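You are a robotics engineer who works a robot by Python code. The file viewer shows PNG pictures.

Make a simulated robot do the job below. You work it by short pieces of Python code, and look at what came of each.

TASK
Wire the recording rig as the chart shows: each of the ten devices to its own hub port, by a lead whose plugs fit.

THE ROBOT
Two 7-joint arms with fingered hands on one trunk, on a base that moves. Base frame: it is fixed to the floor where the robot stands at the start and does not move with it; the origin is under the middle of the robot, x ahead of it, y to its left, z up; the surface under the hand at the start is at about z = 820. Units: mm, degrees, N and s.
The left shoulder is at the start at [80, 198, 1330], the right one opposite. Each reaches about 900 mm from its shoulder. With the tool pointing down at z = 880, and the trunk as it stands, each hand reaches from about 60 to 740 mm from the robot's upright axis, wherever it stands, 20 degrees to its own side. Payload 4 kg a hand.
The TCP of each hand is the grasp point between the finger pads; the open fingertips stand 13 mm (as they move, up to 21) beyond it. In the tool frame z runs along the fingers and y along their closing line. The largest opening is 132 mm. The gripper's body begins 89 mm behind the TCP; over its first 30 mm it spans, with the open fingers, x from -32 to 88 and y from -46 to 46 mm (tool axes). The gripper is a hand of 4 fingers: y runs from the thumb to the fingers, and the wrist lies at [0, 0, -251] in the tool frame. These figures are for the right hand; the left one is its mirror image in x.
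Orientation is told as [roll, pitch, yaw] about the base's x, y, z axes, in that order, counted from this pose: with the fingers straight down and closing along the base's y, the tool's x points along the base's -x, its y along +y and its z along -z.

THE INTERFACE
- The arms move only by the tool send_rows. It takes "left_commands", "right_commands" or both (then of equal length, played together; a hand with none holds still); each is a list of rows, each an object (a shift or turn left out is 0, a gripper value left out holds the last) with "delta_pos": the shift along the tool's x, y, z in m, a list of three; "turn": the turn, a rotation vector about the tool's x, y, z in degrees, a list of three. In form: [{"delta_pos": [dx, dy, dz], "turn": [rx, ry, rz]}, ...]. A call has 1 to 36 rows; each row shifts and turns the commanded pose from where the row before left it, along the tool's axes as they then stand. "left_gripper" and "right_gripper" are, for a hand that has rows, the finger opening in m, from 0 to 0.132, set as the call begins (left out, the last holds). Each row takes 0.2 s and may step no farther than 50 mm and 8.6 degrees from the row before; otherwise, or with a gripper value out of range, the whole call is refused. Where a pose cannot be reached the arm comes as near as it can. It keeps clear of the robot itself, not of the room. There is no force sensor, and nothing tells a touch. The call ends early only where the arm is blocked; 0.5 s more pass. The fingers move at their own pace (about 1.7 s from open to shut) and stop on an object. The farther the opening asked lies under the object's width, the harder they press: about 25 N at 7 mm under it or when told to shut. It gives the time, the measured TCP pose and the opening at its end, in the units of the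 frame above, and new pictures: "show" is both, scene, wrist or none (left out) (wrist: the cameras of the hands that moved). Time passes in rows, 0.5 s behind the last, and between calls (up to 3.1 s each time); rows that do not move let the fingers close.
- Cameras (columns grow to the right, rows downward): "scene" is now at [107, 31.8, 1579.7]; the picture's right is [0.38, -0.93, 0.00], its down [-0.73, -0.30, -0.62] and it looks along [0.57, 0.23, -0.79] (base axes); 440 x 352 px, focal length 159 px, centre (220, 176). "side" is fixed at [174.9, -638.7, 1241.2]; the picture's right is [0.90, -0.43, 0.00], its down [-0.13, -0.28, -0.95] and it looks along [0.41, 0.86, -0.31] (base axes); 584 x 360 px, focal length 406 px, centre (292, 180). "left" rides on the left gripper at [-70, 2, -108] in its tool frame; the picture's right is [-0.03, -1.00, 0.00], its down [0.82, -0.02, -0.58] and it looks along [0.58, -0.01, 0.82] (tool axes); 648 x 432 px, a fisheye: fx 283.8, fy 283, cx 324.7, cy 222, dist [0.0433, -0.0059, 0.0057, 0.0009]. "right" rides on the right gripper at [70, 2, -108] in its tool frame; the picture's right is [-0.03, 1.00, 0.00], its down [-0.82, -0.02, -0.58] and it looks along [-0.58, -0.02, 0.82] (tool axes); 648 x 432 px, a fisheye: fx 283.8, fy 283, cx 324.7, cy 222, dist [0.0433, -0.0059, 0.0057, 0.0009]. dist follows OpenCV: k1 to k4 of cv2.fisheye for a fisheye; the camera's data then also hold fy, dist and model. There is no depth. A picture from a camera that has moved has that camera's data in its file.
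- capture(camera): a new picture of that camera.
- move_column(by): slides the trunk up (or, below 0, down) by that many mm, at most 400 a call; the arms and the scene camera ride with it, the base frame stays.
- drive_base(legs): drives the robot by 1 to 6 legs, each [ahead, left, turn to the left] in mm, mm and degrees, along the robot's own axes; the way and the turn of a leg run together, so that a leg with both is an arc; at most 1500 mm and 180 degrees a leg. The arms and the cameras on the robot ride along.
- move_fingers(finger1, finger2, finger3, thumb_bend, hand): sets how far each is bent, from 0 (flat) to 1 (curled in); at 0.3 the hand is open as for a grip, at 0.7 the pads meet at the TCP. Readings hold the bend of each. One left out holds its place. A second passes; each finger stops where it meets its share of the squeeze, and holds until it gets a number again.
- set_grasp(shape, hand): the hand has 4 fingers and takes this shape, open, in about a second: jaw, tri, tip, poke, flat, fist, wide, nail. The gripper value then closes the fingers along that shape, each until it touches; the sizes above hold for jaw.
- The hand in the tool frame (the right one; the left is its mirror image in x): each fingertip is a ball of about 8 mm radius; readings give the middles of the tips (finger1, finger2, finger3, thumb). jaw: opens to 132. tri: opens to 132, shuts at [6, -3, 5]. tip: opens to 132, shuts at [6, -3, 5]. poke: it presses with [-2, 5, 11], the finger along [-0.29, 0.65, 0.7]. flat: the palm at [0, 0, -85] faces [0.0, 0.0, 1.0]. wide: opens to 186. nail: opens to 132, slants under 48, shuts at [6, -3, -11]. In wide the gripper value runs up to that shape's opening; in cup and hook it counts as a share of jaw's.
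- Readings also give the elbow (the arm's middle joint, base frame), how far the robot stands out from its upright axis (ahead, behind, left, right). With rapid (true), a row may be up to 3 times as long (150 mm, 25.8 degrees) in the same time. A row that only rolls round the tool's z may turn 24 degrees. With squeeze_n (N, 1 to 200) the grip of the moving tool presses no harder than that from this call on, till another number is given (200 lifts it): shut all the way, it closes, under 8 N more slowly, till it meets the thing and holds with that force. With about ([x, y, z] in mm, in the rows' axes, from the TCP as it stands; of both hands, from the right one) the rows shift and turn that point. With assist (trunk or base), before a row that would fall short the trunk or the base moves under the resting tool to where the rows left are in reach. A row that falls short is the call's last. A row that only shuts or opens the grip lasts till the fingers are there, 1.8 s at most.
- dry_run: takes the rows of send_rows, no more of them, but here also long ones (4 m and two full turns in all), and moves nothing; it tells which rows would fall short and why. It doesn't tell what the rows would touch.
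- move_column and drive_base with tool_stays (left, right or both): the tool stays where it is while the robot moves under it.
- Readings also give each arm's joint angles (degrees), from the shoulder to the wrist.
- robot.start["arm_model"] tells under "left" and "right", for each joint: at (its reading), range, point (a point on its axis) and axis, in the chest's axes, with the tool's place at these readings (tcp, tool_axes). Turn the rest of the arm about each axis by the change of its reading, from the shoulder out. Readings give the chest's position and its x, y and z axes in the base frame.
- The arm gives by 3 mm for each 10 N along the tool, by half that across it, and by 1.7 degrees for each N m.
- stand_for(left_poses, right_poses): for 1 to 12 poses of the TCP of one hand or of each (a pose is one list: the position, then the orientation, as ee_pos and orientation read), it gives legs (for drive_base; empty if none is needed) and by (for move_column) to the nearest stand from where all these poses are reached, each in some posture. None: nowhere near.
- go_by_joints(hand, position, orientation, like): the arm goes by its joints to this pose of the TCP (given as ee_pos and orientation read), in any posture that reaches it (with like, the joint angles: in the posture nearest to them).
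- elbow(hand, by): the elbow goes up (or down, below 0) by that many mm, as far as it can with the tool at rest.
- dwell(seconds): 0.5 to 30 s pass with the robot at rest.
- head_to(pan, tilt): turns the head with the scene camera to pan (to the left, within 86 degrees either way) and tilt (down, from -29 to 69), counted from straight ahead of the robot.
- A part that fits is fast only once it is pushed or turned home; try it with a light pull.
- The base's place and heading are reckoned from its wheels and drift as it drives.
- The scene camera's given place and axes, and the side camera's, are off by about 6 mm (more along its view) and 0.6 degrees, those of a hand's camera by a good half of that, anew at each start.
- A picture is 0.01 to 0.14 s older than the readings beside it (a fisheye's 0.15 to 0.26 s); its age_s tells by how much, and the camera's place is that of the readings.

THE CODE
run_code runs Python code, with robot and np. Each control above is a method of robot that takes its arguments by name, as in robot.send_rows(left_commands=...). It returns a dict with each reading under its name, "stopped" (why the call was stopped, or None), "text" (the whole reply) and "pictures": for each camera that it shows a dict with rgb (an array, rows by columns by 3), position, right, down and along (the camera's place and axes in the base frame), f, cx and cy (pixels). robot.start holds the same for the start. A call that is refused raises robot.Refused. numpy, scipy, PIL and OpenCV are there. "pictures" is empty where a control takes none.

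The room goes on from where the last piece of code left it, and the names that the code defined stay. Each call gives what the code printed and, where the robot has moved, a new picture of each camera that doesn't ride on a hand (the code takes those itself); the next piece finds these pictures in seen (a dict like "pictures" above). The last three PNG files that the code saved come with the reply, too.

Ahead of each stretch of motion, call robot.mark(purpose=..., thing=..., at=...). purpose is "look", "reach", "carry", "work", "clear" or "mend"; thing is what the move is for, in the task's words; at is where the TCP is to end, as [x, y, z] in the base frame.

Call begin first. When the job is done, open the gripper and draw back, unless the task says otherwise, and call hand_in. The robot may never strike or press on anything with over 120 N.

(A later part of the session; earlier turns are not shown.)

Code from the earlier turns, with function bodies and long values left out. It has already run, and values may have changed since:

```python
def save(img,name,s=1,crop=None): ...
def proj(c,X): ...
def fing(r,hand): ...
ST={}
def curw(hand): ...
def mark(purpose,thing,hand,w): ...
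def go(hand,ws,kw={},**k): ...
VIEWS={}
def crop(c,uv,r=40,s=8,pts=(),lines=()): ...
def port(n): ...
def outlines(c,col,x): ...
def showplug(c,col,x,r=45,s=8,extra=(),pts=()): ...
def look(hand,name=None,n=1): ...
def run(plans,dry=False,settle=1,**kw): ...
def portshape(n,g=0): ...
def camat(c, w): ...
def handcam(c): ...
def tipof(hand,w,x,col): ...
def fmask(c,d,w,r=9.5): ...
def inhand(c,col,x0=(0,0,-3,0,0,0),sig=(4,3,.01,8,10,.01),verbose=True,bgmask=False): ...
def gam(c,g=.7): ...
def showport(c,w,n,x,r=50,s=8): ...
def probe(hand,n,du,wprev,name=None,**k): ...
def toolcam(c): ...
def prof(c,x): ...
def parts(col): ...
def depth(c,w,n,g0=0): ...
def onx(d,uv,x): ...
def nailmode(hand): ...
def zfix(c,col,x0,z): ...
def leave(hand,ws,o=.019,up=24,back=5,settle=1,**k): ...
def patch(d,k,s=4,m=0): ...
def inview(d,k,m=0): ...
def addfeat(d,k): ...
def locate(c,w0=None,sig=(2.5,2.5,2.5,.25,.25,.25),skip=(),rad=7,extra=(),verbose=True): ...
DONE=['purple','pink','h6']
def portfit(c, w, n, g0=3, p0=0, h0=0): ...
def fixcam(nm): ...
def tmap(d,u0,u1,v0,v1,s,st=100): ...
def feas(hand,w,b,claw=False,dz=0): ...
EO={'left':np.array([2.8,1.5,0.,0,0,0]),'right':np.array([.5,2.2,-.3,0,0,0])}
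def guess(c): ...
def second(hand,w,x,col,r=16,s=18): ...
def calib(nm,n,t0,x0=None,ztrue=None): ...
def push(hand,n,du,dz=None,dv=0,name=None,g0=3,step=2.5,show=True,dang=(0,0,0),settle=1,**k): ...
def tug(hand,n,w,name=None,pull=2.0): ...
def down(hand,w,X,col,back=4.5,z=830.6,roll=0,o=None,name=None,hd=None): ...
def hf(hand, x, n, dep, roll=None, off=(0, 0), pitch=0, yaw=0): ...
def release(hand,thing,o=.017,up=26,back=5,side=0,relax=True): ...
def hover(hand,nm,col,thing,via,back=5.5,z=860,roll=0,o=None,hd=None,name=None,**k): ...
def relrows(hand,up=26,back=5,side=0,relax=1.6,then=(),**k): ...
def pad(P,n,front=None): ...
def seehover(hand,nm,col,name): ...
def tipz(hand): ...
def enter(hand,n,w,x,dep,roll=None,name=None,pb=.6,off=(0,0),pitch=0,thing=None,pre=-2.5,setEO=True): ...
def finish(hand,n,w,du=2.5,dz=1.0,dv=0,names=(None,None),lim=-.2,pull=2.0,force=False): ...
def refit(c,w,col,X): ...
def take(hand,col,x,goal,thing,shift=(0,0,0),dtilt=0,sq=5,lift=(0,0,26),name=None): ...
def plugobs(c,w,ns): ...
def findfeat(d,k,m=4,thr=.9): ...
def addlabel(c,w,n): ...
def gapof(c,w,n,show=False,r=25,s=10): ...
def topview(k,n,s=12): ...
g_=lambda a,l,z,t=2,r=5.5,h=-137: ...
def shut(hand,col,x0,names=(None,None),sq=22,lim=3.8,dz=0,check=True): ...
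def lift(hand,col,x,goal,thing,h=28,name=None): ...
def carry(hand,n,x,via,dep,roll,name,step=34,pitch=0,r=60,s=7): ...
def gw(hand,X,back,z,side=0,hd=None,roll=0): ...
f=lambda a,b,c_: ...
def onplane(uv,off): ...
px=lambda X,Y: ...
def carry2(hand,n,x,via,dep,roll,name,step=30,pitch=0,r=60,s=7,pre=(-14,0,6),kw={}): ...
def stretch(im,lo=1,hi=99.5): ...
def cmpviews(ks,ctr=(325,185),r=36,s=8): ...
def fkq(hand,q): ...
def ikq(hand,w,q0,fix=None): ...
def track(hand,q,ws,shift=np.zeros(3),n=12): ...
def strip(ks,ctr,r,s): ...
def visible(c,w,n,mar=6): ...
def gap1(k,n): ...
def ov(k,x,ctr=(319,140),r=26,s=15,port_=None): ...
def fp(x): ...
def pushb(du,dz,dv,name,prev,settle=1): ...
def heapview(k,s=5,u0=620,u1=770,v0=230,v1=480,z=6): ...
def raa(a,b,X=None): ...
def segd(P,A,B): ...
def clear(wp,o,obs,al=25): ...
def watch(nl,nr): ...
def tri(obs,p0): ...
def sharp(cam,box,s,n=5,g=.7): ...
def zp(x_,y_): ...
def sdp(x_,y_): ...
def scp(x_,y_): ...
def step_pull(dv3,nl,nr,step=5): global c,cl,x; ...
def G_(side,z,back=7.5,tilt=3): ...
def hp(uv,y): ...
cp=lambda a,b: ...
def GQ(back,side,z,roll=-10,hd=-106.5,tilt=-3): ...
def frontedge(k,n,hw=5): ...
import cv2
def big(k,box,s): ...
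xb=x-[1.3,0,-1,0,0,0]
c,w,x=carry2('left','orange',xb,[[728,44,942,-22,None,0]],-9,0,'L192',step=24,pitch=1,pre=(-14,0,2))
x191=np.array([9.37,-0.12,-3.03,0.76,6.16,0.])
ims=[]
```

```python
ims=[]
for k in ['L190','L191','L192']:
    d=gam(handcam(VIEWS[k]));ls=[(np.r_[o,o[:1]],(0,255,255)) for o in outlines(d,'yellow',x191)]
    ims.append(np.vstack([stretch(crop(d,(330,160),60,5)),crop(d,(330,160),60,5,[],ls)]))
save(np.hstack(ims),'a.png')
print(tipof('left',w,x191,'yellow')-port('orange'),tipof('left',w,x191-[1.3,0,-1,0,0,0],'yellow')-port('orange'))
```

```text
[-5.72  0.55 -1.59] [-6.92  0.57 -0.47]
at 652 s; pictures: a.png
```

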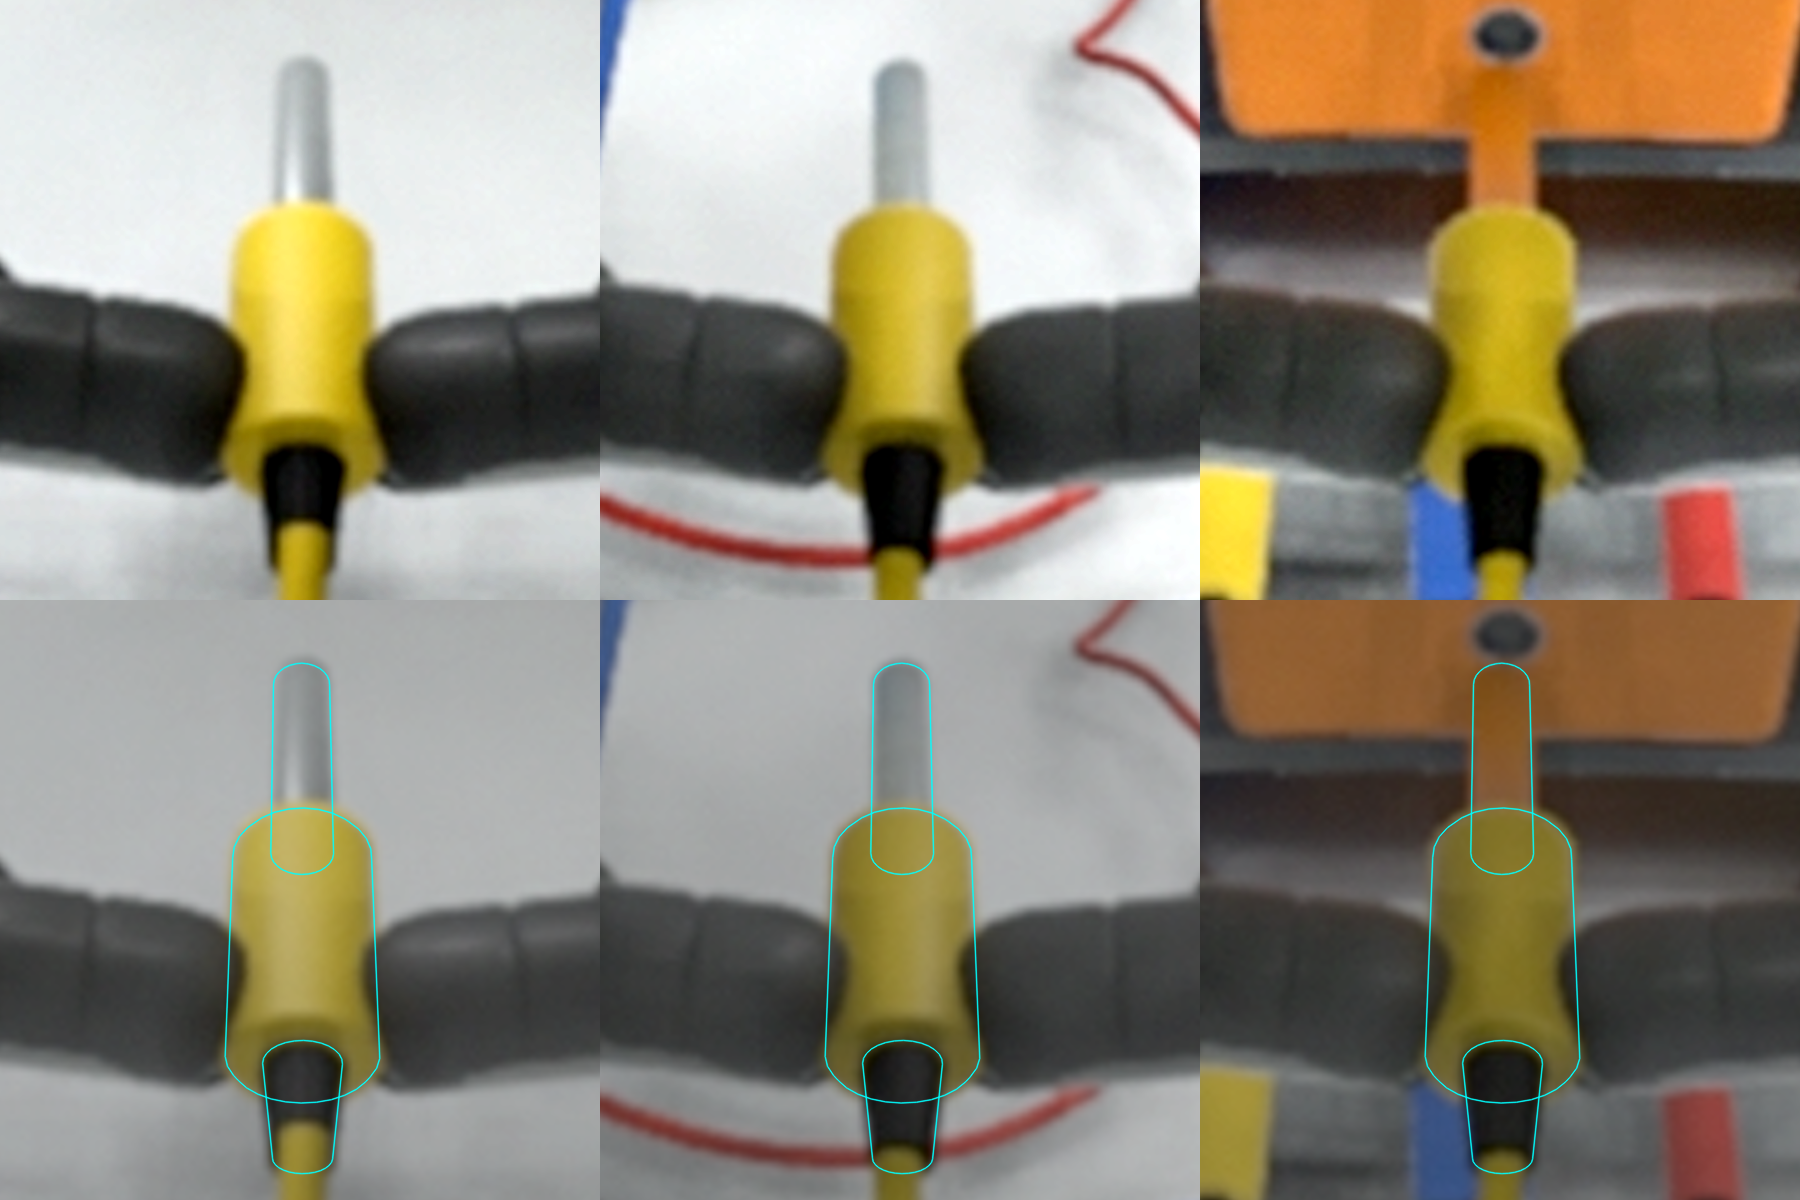

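```python
try: addlabel(c,w,'orange')
except Exception as e: print('label',e)
xb=np.array([7.95,-0.12,-1.9,0.76,5.7,0.])
c,w,X,x2=enter('left','orange',w,xb,5,roll=0,name='L193',pb=.3,pitch=1,thing='yellow lead into the orange unit')
save(showplug(gam(camat(c,w)),'yellow',X,60,7,extra=[(proj(camat(c,w),np.r_[portshape('orange'),portshape('orange')[:1]]),(0,255,0))]),'b.png')
```

```text
EO [ 5.13  2.1  -0.08]
left t 653.5 w [781.17  48.04 941.27  -0.76  -2.3   -0.2 ] err [ 1.35 -0.85  0.39 -0.11 -0.06 -0.41] q [-26  33  24  48 129 137  64]
orange gap 10.7 off [-0.18  0.03] yaw,pitch,roll [ 0.3 32.2  0. ]
w [784.61  51.43 940.85  -1.    -2.35  -0.21] goal [784.95  50.99 940.8   -0.76  -2.4    0.  ] give [-0.34  0.45  0.05]
inhand [ 0.47  0.12  9.42  1.33 16.28  0.  ] gap 9.8 tips y 176.2 ctr y 164.3 cord 1 rms 0.137
tip [-2.82  1.05 19.67]
at 653 s; pictures: scene, side, a.png, b.png
```

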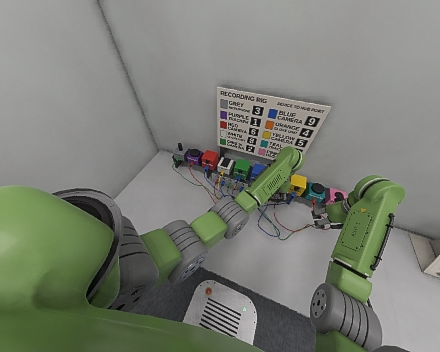

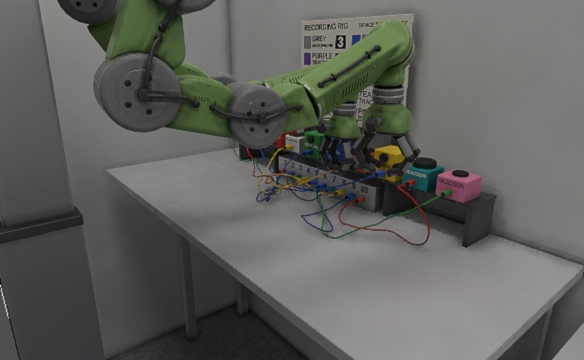

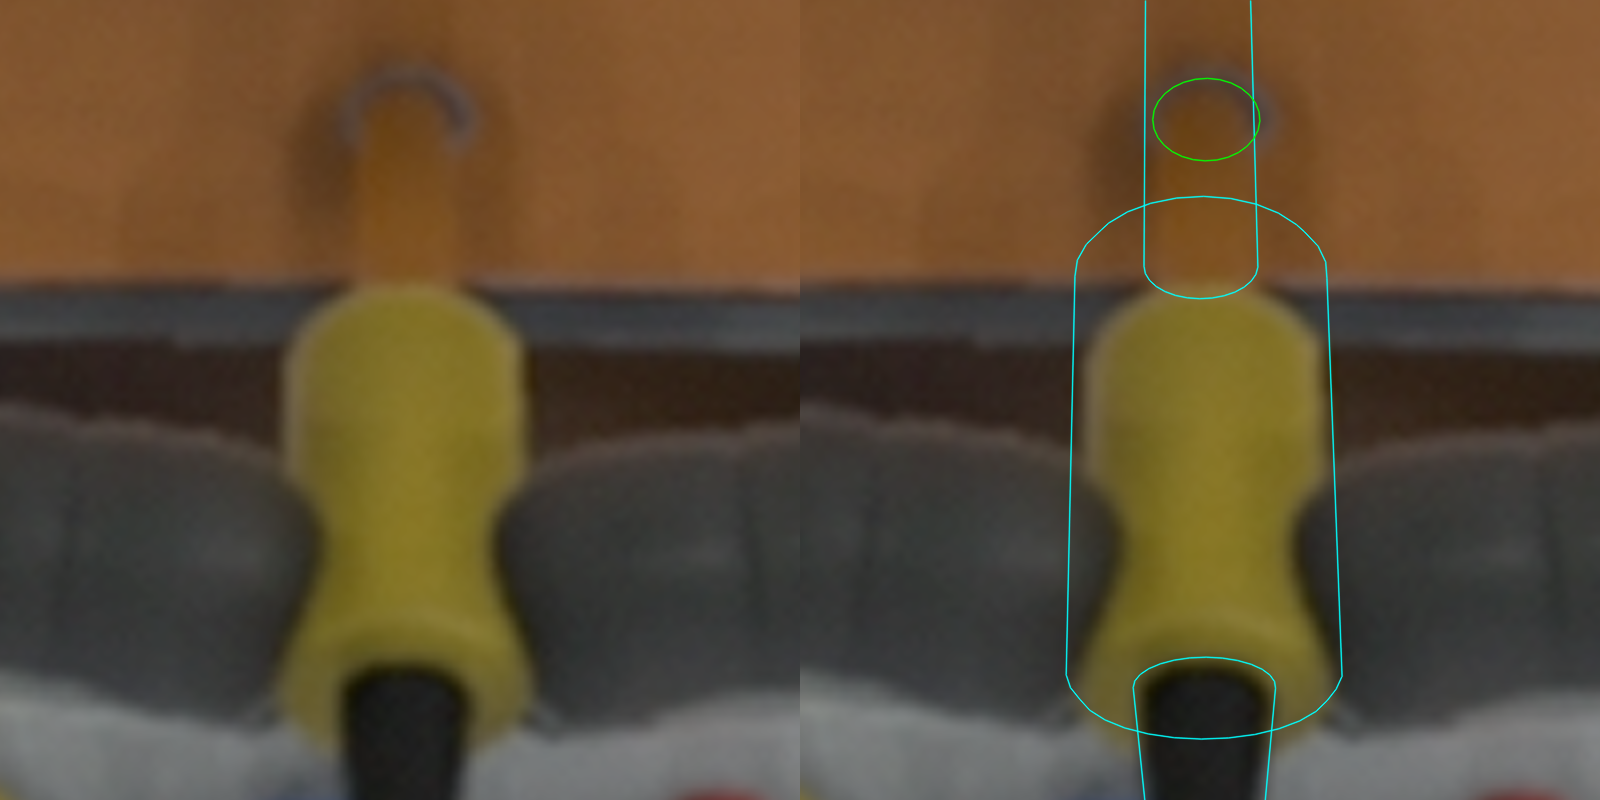

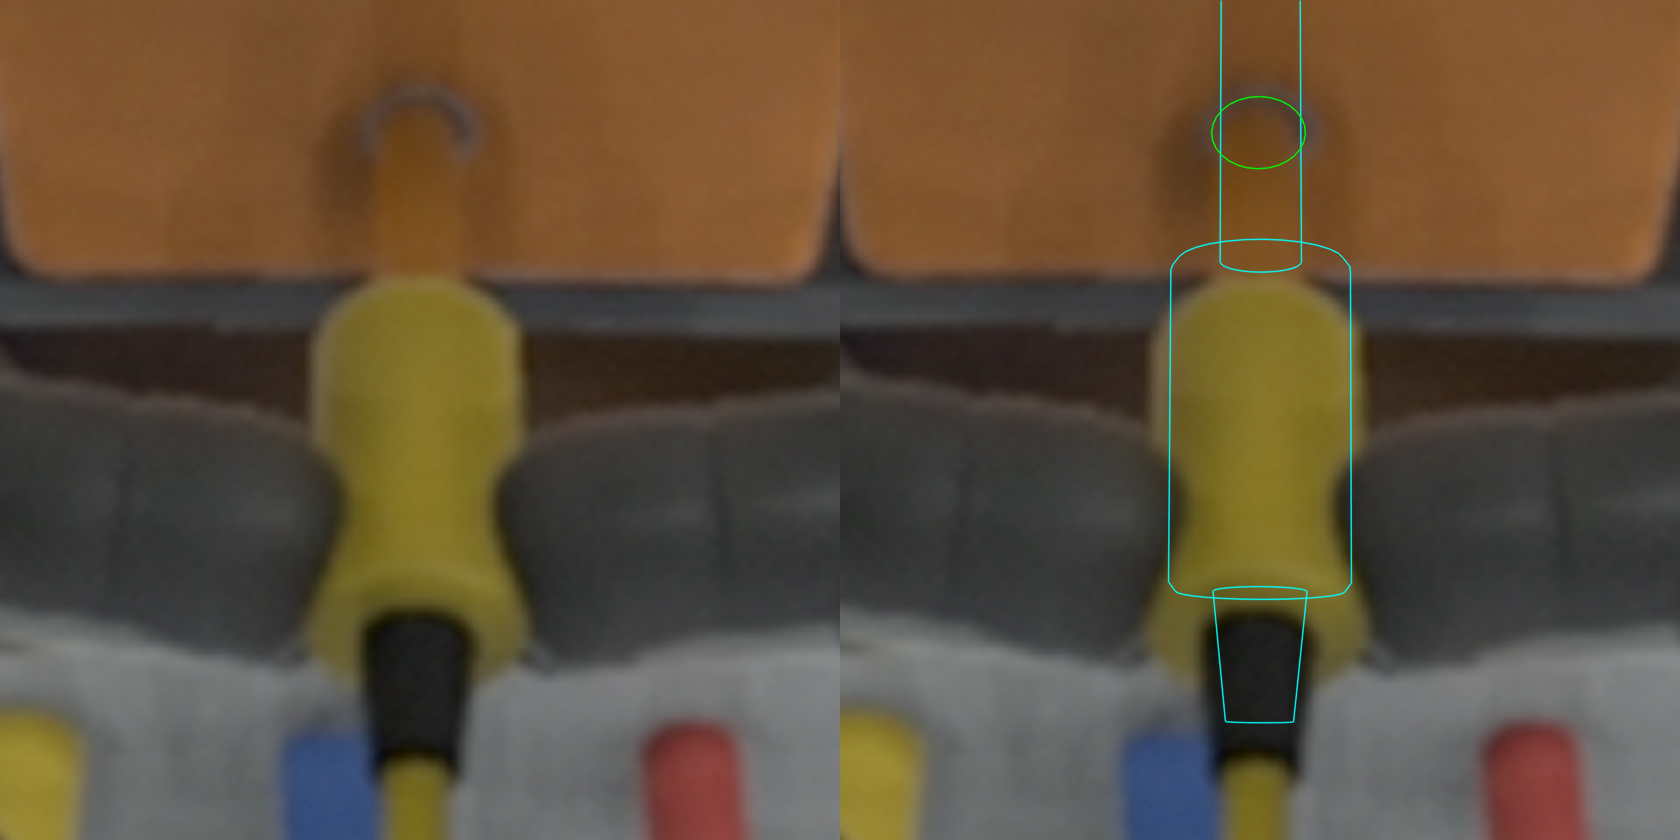

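```python
def yedge(k,n='orange',lo=-30):
    c_=VIEWS[k];d=camat(c_,c_['w']);P=port(n);us=np.arange(lo,5,.1);prof=[];im=d['rgb'].astype(np.float32)
    for u in us:
        pts=np.array([P+[u,dv,np.sqrt(49-dv*dv)] for dv in np.arange(-1.5,1.6,.5)]);uv=proj(d,pts)
        prof.append(np.array([cv2.getRectSubPix(im,(1,1),tuple(map(float,p)))[0,0] for p in uv]).mean(0))
    prof=np.array(prof);q=prof[:,1]/np.maximum(prof[:,0],1);a,b=np.percentile(q,92),np.median(q[-15:])
    i=np.where(q>(a+b)/2)[0][-1];return round(us[i],1),round(a,2),round(b,2)
def ypush(du,dz,name,dv=0,step=3,settle=1):
    global c,w
    wp=w.copy();go('left',[curw('left')+[du,dv,dz,0,0,0]],step=step,kw=dict(settle=settle))
    c=look('left',name);w=locate(c,wp+[du*.7,0,0,0,0,0],skip=['orange'])
    print('moved',(w-wp)[:3],'give',(w-curw('left')-EO['left'])[:3],'edge',yedge(name))
    d=gam(handcam(c));ls=[(np.r_[o,o[:1]],(0,255,255)) for o in outlines(d,'yellow',x191)]
    save(np.hstack([stretch(crop(d,(330,165),55,7)),crop(d,(330,165),55,7,[],ls)]),'a.png')
print(yedge('L193'))
ypush(13,.3,'L194',dv=-.3)
```

```text
(np.float64(-3.4), np.float32(0.81), np.float32(0.53))
left t 655.0 w [792.51  48.08 940.34  -0.66  -2.4   -0.1 ] err [-0.3  -0.51 -0.84 -0.02 -0.16 -0.31] q [-26  37  21  46 131 134  66]
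loc [794.53  50.63 940.71  -0.9   -2.52  -0.21] +- [0.14 0.11 0.14] vs read [ 0.83 -0.81 -0.14] d3:0.1 d4:0.1 tgreenL:0.1 tgreenR:0.1 ttealL:0.0 torangeL:0.0 torangeR:0.1
moved [ 9.93 -0.81 -0.14] give [-3.42 -0.06 -0.39] edge (np.float64(-14.6), np.float32(0.82), np.float32(0.54))
at 655 s; pictures: scene, side, a.png
```

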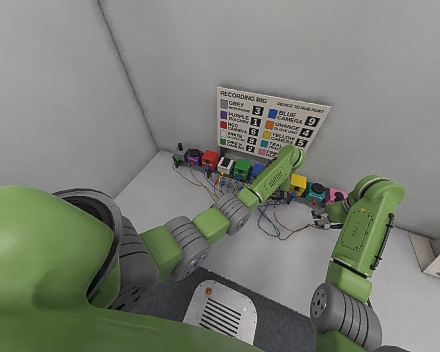

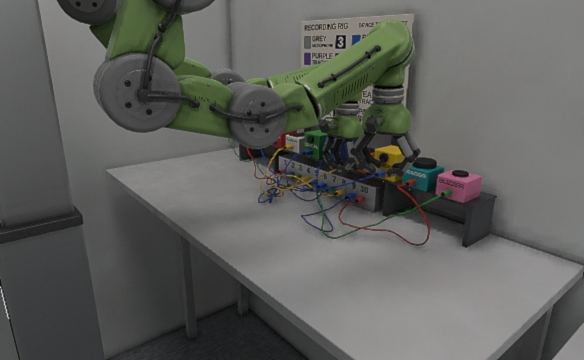

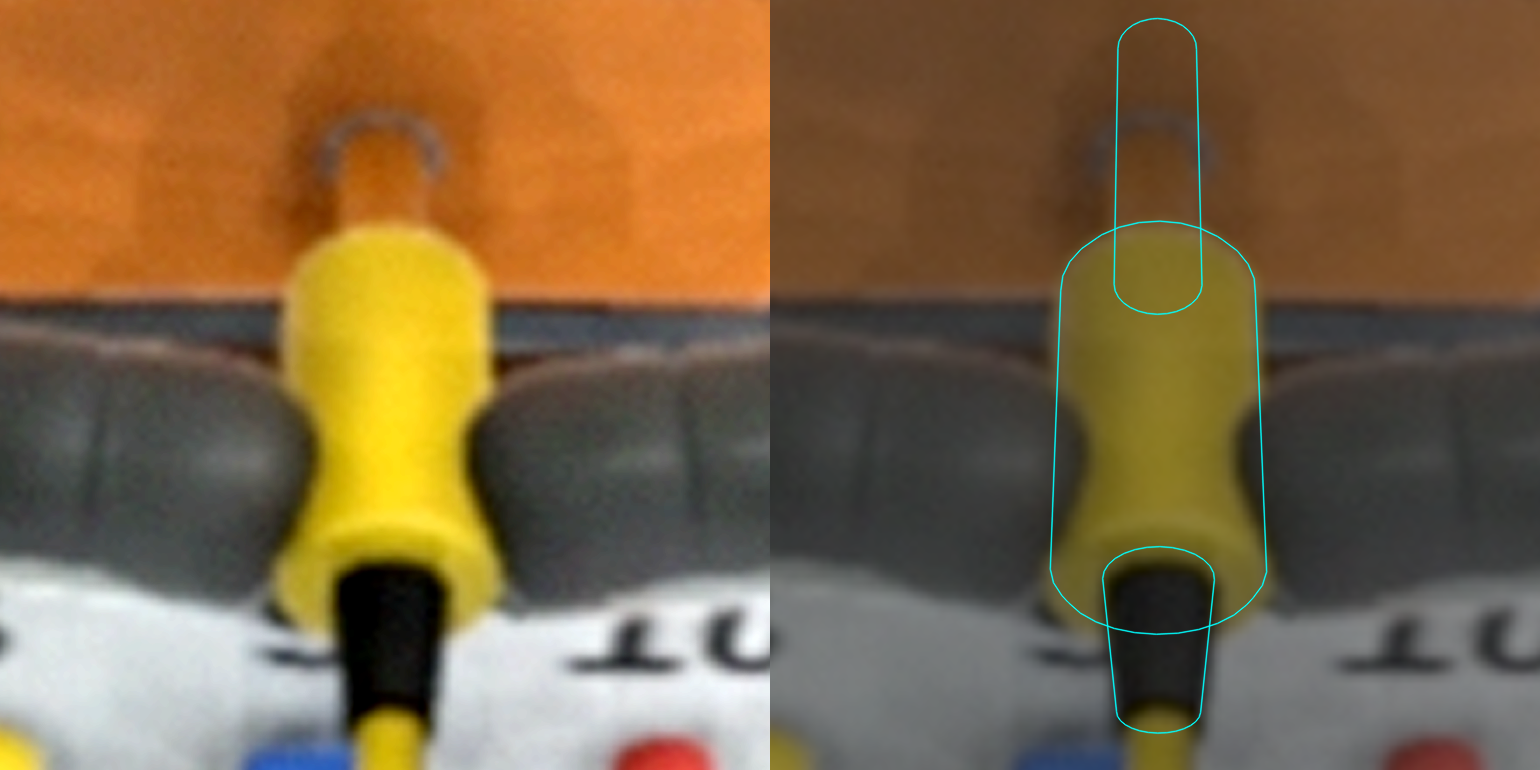

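```python
ypush(12,.7,'L195',dv=.1,step=2.8)
```

```text
left t 656.8 w [802.21  46.4  940.57  -0.55  -2.6   -0.2 ] err [-2.6  -2.29 -1.31  0.09 -0.36 -0.41] q [-26  40  18  43 133 132  67]
loc [802.97  50.47 940.28  -0.85  -2.65  -0.2 ] +- [0.12 0.1  0.12] vs read [ 0.04 -0.15 -0.43] d3:0.1 d4:0.1 d8:0.3 d10:0.3 tgreenR:0.2 ttealL:0.1 torangeL:0.1 torangeR:0.2
moved [ 8.44 -0.15 -0.43] give [-6.98 -0.31 -1.52] edge (np.float64(-7.1), np.float32(0.82), np.float32(0.52))
at 657 s; pictures: scene, side, a.png
```

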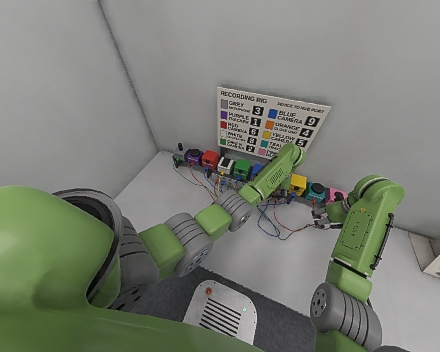

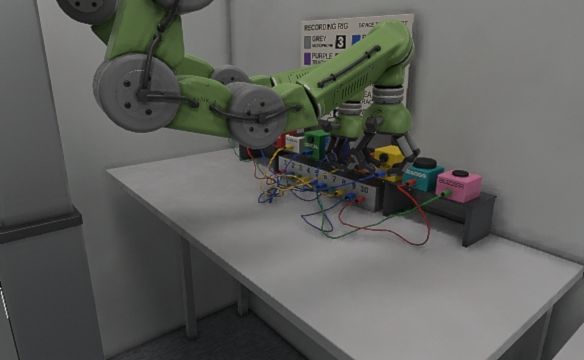

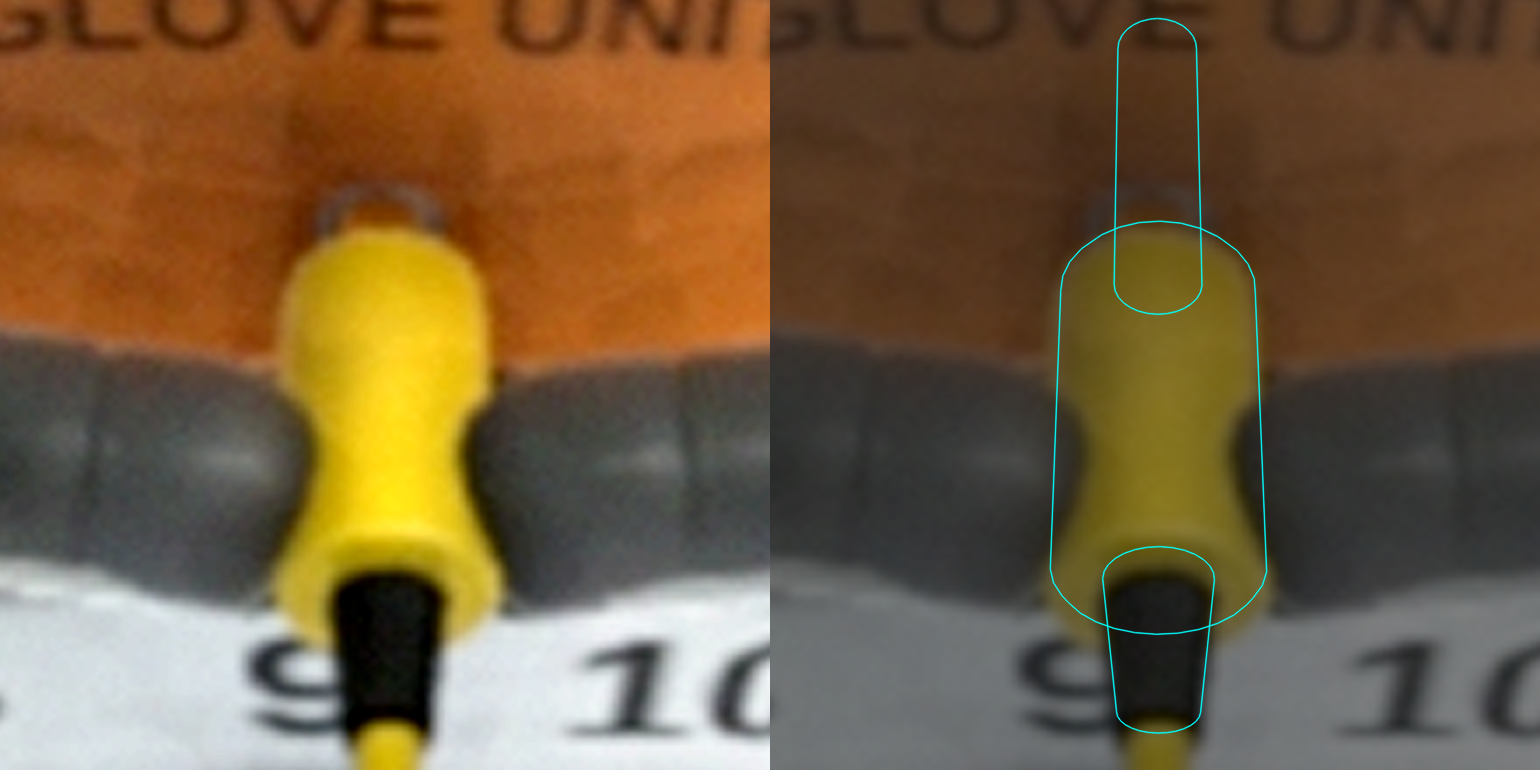

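```python
ypush(8,.9,'L196',dv=.3,step=2.5)
```

```text
left t 658.1 w [808.13  46.57 940.37  -0.65  -2.6   -0.2 ] err [-4.69 -2.41 -2.41 -0.01 -0.36 -0.41] q [-25  43  16  42 135 130  68]
loc [811.41  50.59 940.14  -0.91  -2.66  -0.27] +- [0.16 0.1  0.14] vs read [ 2.84  0.12 -0.14] torangeR:0.1 tgreenR:0.1 ttealL:0.0 torangeL:0.1
moved [ 8.44  0.12 -0.14] give [-6.54 -0.5  -2.56] edge (np.float64(0.6), np.float32(0.84), np.float32(0.46))
at 658 s; pictures: scene, side, a.png
```

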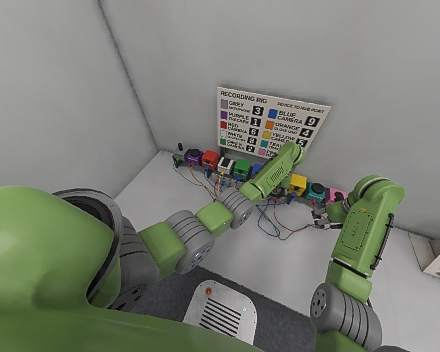

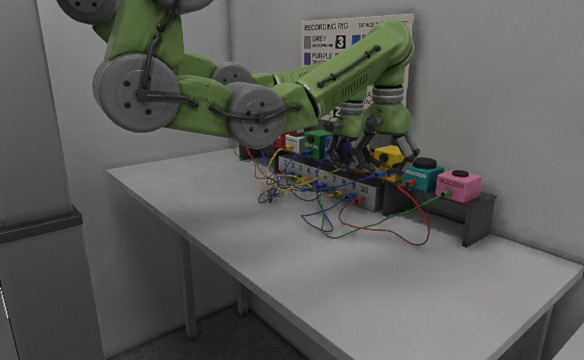

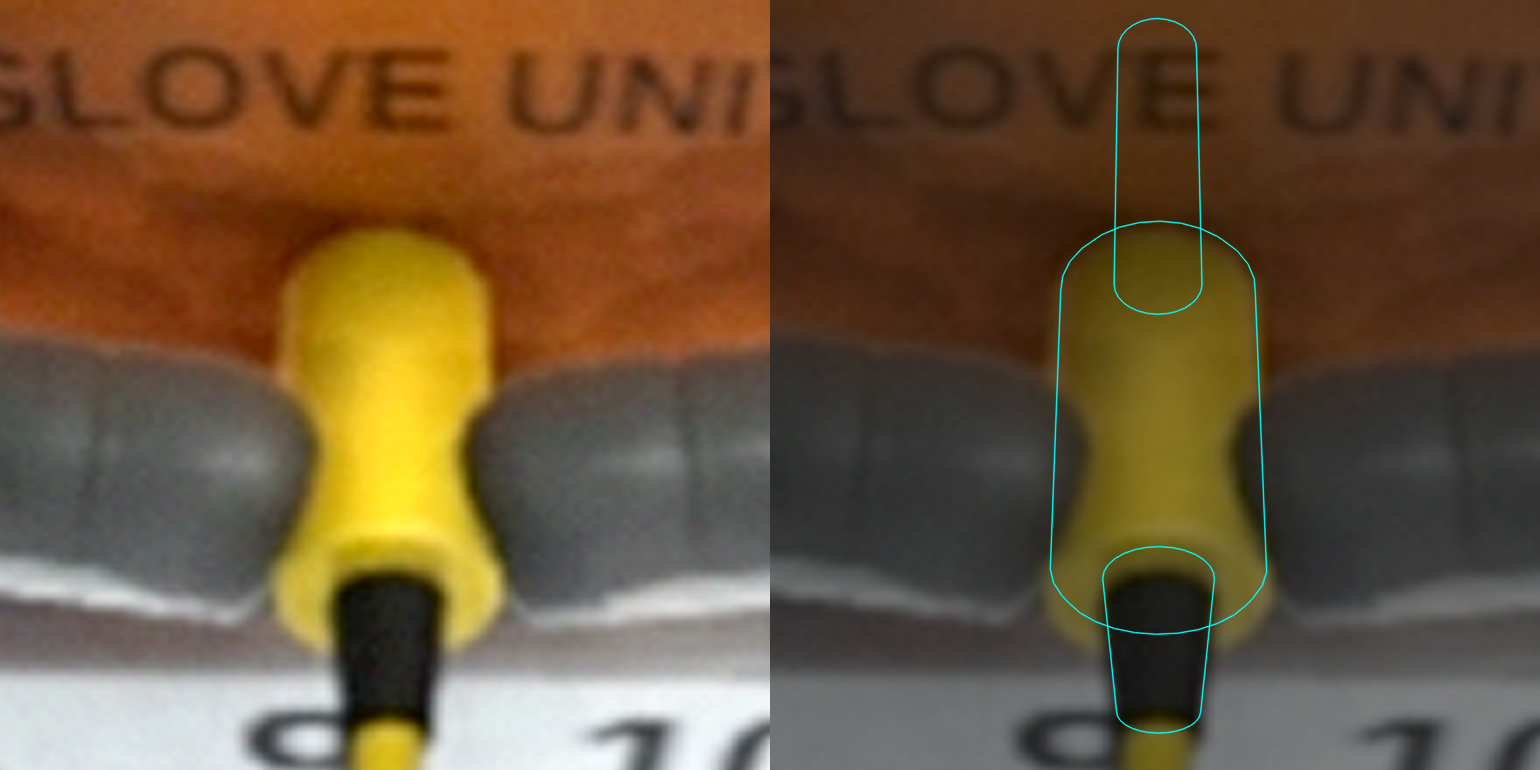

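```python
wp=w.copy();go('left',[curw('left')+[2.2,0,.4,0,0,0]],step=2.5,kw=dict(settle=0))
c=look('left','L197');w=locate(c,wp,skip=['orange']);print('advanced',(w-wp)[:3],'edge',yedge('L197'))
EO['left'][:3]=[4.2,2.1,-.3]
if w[0]-wp[0]<.8:
    e_=w-curw('left')-EO['left'];wp=w.copy()
    go('left',[curw('left')+[e_[0]-2.8,0,e_[2]-.6,0,0,0]],step=6,kw=dict(settle=0))
    c=look('left','L198');w=locate(c,wp-[1,0,0,0,0,0],skip=['orange']);print('tug moved',(w-wp)[:3],'give',(w-curw('left')-EO['left'])[:3],'edge',yedge('L198'))
ims=[stretch(crop(gam(handcam(VIEWS[k])),(330,165),45,6)) for k in ['L196','L197','L198'] if k in VIEWS]
save(np.hstack(ims),'a.png');save(gam(c)['rgb'],'b.png',1.5)
```

```text
left t 658.7 w [808.44  46.48 940.44  -0.66  -2.7   -0.1 ] err [-6.58 -2.5  -2.74 -0.02 -0.46 -0.31] q [-25  44  16  41 135 129  68]
loc [811.49  50.51 940.19  -0.92  -2.7   -0.24] +- [0.12 0.1  0.12] vs read [ 0.08 -0.08  0.06] d3:0.0 d4:0.2 tgreenR:0.2 ttealL:0.0 torangeL:0.0 torangeR:0.0
advanced [ 0.08 -0.08  0.06] edge (np.float64(0.7), np.float32(0.86), np.float32(0.46))
left t 659.6 w [808.07  48.66 940.6   -0.76  -2.2    0.  ] err [ 3.57 -0.32  0.71 -0.12  0.04 -0.21] q [-26  40  18  44 133 131  67]
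loc [810.49  51.13 940.23  -1.    -2.45  -0.21] +- [0.13 0.1  0.12] vs read [-0.    0.62  0.03] d3:0.1 d4:0.2 tgreenR:0.2 ttealL:0.1 torangeL:0.0 torangeR:0.1
tug moved [-1.    0.62  0.03] give [1.8  0.04 0.63] edge (np.float64(-0.4), np.float32(0.85), np.float32(0.48))
at 660 s; pictures: scene, side, a.png, b.png
```

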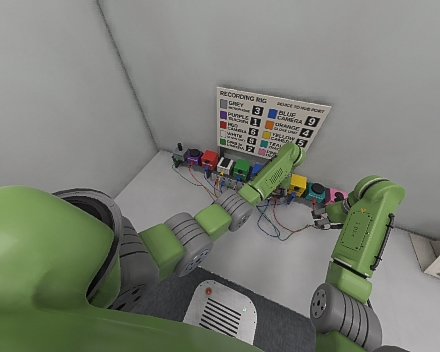

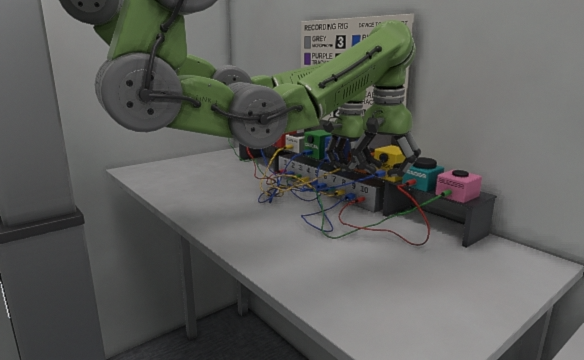

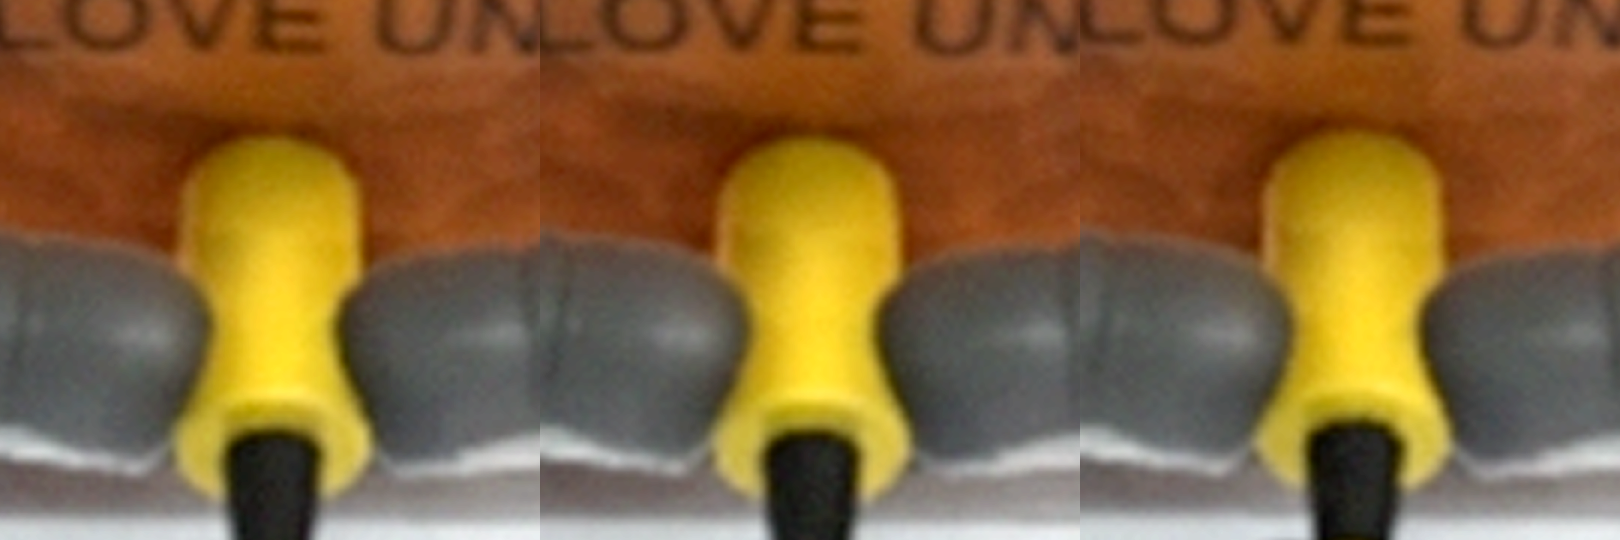

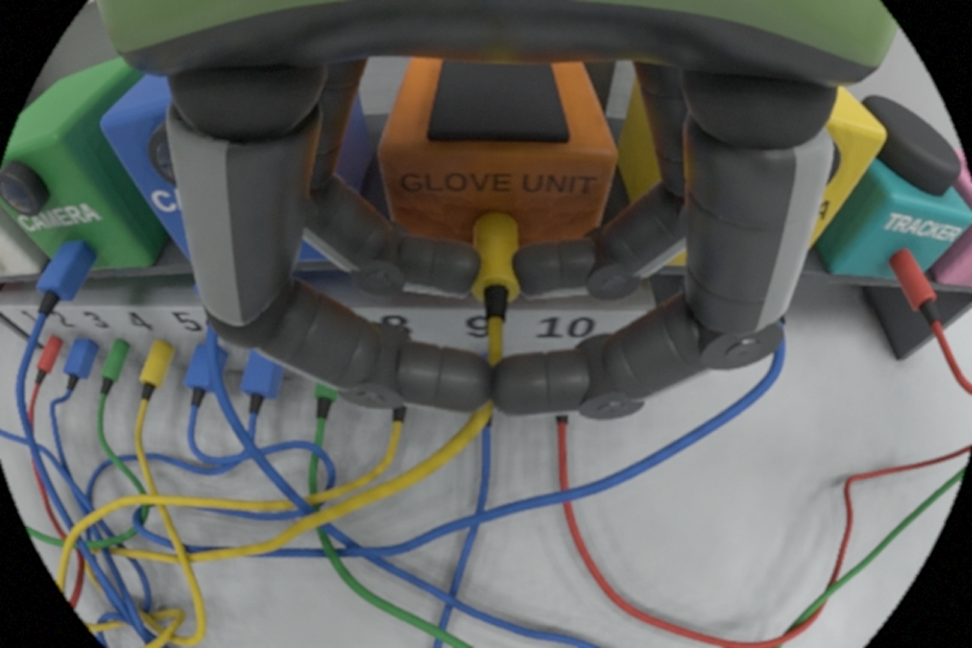

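```python
DONE.append('orange')
PLf=relrows('left',up=18,back=20,relax=1.8,then=[[745,60,985,0,0,0]],step=30)
mark('clear','yellow lead in the orange unit','left',[720,190,995,0,3,0])
run({'left':PLf},settle=0,left_gripper=.021)
go('left',[[728,110,992,0,2,0],[720,190,995,0,3,0]],step=36,kw=dict(settle=2,left_gripper=.1))
c=look('left','L199');w=locate(c,guess(c))
save(sharp('left',(0,0,648,432),2.5),'a.png')
```

```text
left t 662.1 w [747.54  59.55 986.07  -0.06  -0.4   -0.2 ] err [ 2.54 -0.45  1.07 -0.06 -0.4  -0.2 ] q [-28  18  45  51 116 153  54]
left t 663.6 w [719.99 189.4  995.4    0.03   2.9   -0.2 ] err [-0.01 -0.6   0.4   0.03 -0.1  -0.2 ] q [-14  -7  66  60 111 158  35]
loc [722.45 193.01 996.09  -0.06   2.64  -0.34] +- [0.49 0.4  0.38] vs read [-1.82  1.2   1.51] d3:0.0 d6:0.2 d8:0.2 tgreenL:0.1 tgreenR:0.1 tblueL:0.1 tblueR:0.2
at 664 s; pictures: scene, side, a.png
```

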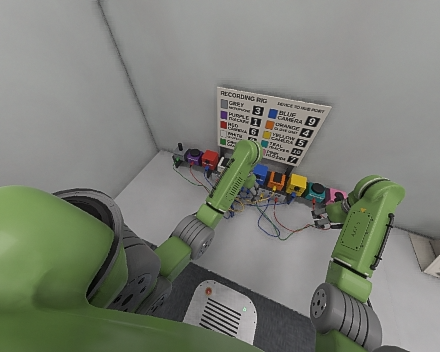

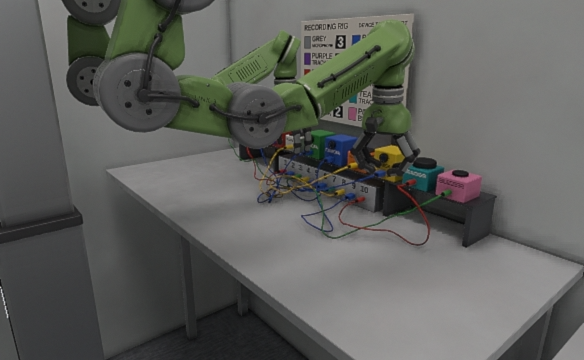

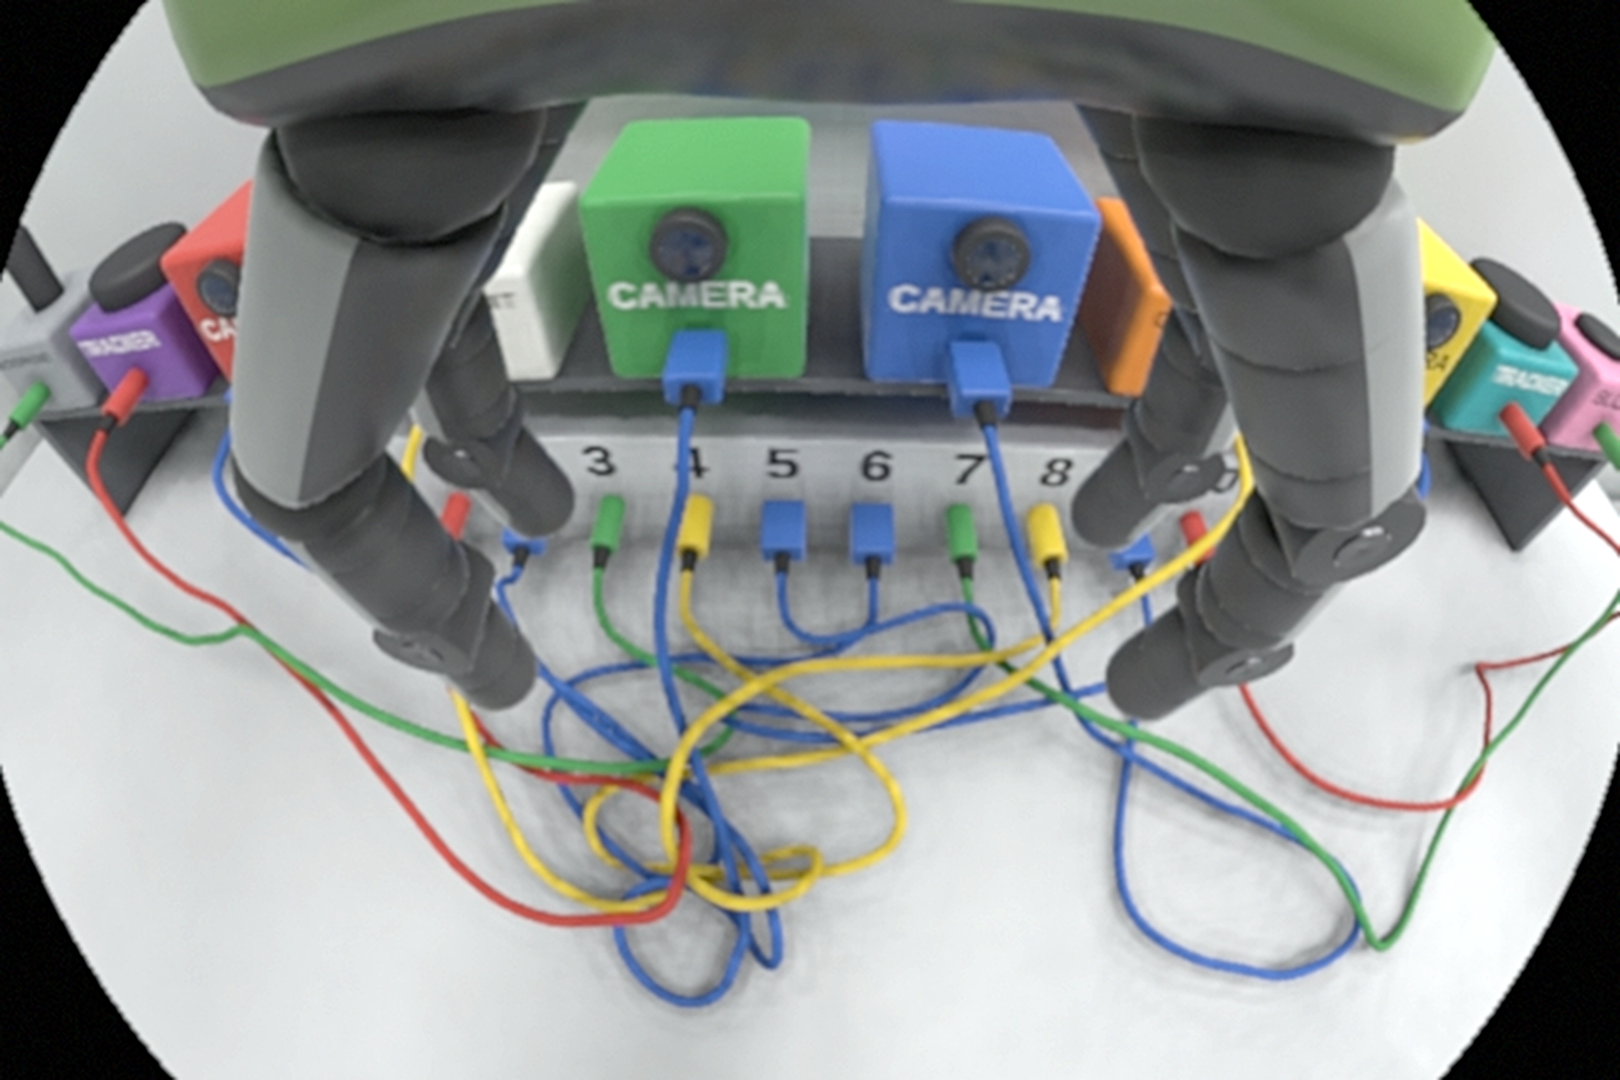

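```python
def avg(hand,name,n=6):
    cs=[look(hand) for i in range(n)];c=cs[-1];c['rgb']=np.mean([k['rgb'].astype(float) for k in cs],0).round().astype(np.uint8);VIEWS[name]=c;return c
c=avg('left','L200');w=locate(c,w)
ims=[gapof(c,w,n,r=20,s=8) for n in ['green','blue','h3','h4','h5','h6','h7','h8']]
save(np.vstack([np.hstack(ims[i:i+2]) for i in range(0,8,2)]),'a.png')
```

```text
loc [722.64 193.21 996.32  -0.12   2.51  -0.4 ] +- [0.46 0.39 0.36] vs read [0.18 0.19 0.23] d3:0.1 d6:0.2 d8:0.1 tgreenL:0.1 tgreenR:0.1 tblueL:0.0 tblueR:0.1
green gap 0.0 [0.1 0.2] [ 1.2 -0.7]
blue gap 1.1 [-2.1  0.3] [-9.4  1.6]
h3 gap -0.4 [-0.1 -0.2] [ 2.1 -1.9]
h4 gap -0.2 [-1.  -0.7] [-0.9 -5.6]
h5 gap -0.5 [-0.3 -0.2] [ 1.  -2.8]
h6 gap 0.2 [ 0.1 -0.3] [-1.6 -1. ]
h7 gap -0.2 [-0.1 -0.2] [-1.7 -2.4]
h8 gap -0.4 [-0.3 -0.2] [-2.2 -2.6]
at 664 s; pictures: a.png
```

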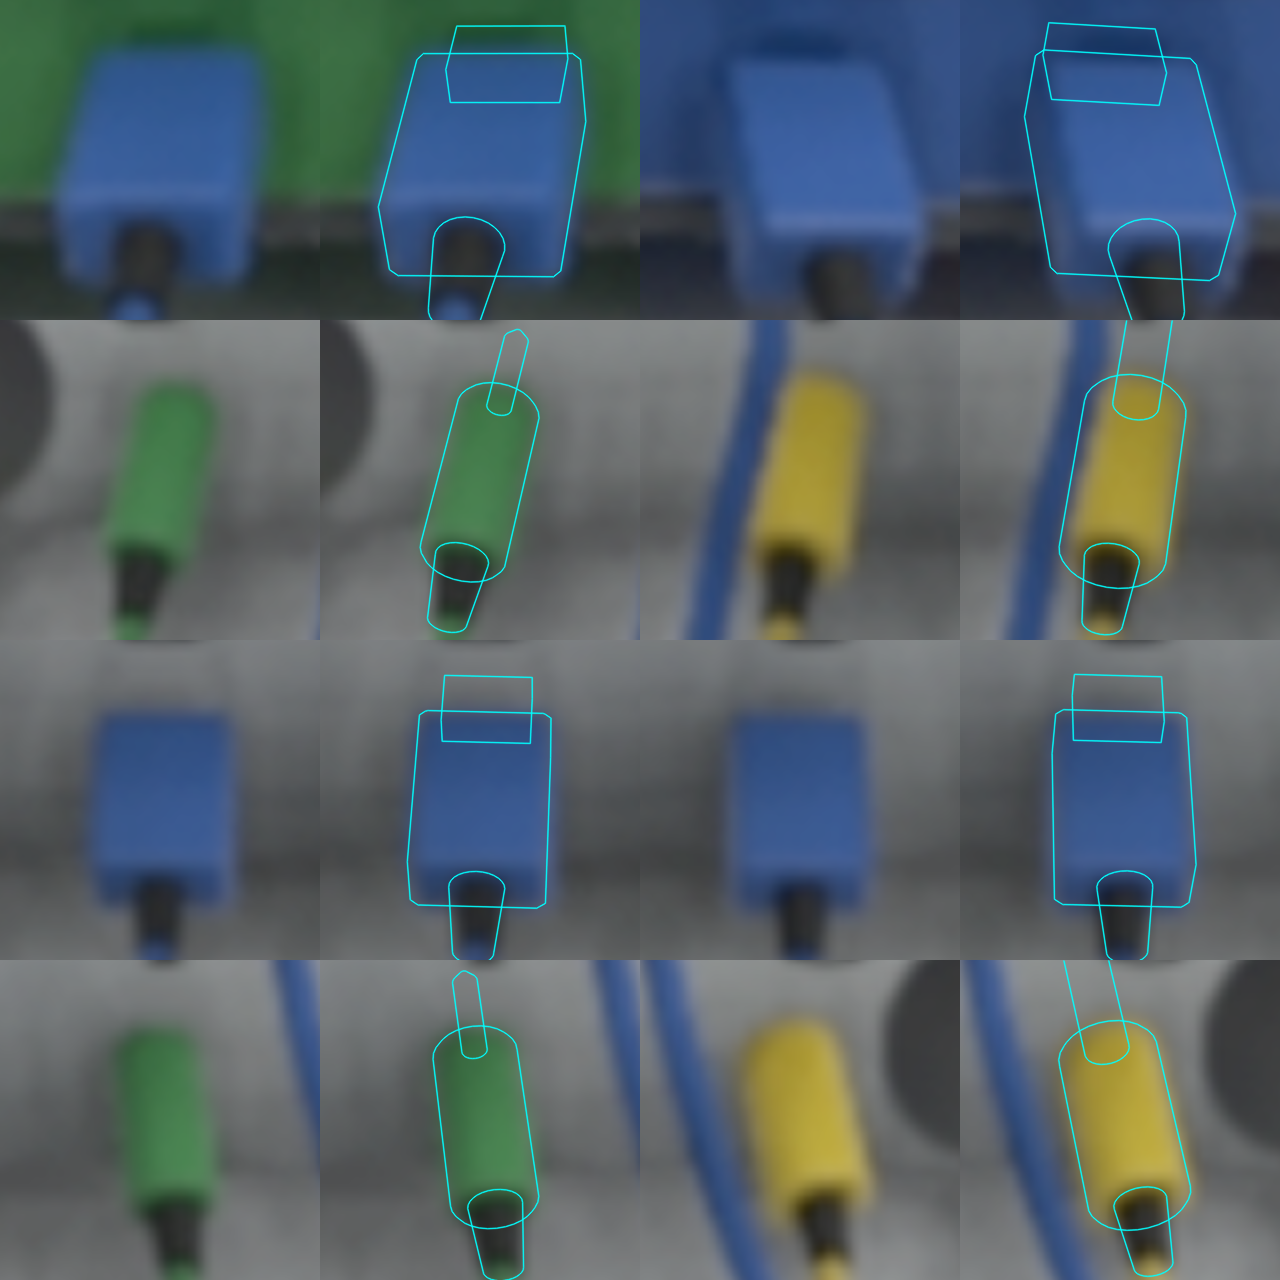

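```python
keys=list(VIEWS);i0=keys.index('R121');out=[]
for k in keys[i0:]:
    v=VIEWS[k]
    if 'hand' not in v: continue
    try:
        w_=v['w'] if 'w' in v else None
        if w_ is None: continue
        d=camat(v,w_);p=proj(d,port('blue')-[13,0,0])[0];dist=np.linalg.norm(d['position']-port('blue'))
        if 20<p[0]<630 and 30<p[1]<410 and dist<300 and visible(v,w_,'blue'): out.append((k,p.round(),round(dist),len(v.get('ob',[]))))
    except Exception as e: print(k,e)
print(out)
```

```text
[('R121', array([320., 166.]), 149, 6), ('R122', array([319., 166.]), 149, 6), ('R123', array([320., 164.]), 149, 6), ('R124', array([309., 138.]), 231, 7), ('R146', array([51., 64.]), 190, 5), ('R147', array([47., 71.]), 188, 2), ('R148', array([41., 76.]), 185, 2), ('R158', array([ 58., 160.]), 245, 5), ('R159', array([ 55., 163.]), 241, 7), ('R160', array([ 52., 169.]), 240, 6), ('R161', array([ 50., 174.]), 238, 6), ('R162', array([ 48., 175.]), 237, 6), ('R163', array([ 51., 172.]), 236, 6), ('R164', array([ 48., 173.]), 239, 6), ('R165', array([ 48., 174.]), 238, 6), ('R166', array([ 50., 175.]), 238, 6), ('R167', array([ 50., 177.]), 238, 6), ('R168', array([ 49., 179.]), 237, 6), ('R169', array([ 47., 182.]), 236, 6), ('R170', array([ 42., 186.]), 233, 7), ('R171', array([ 42., 186.]), 233, 7), ('R172', array([ 42., 185.]), 233, 7), ('L199', array([390., 150.]), 250, 7), ('L200', array([390., 150.]), 250, 7)]
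at 664 s; pictures: none, as the robot has not moved
```

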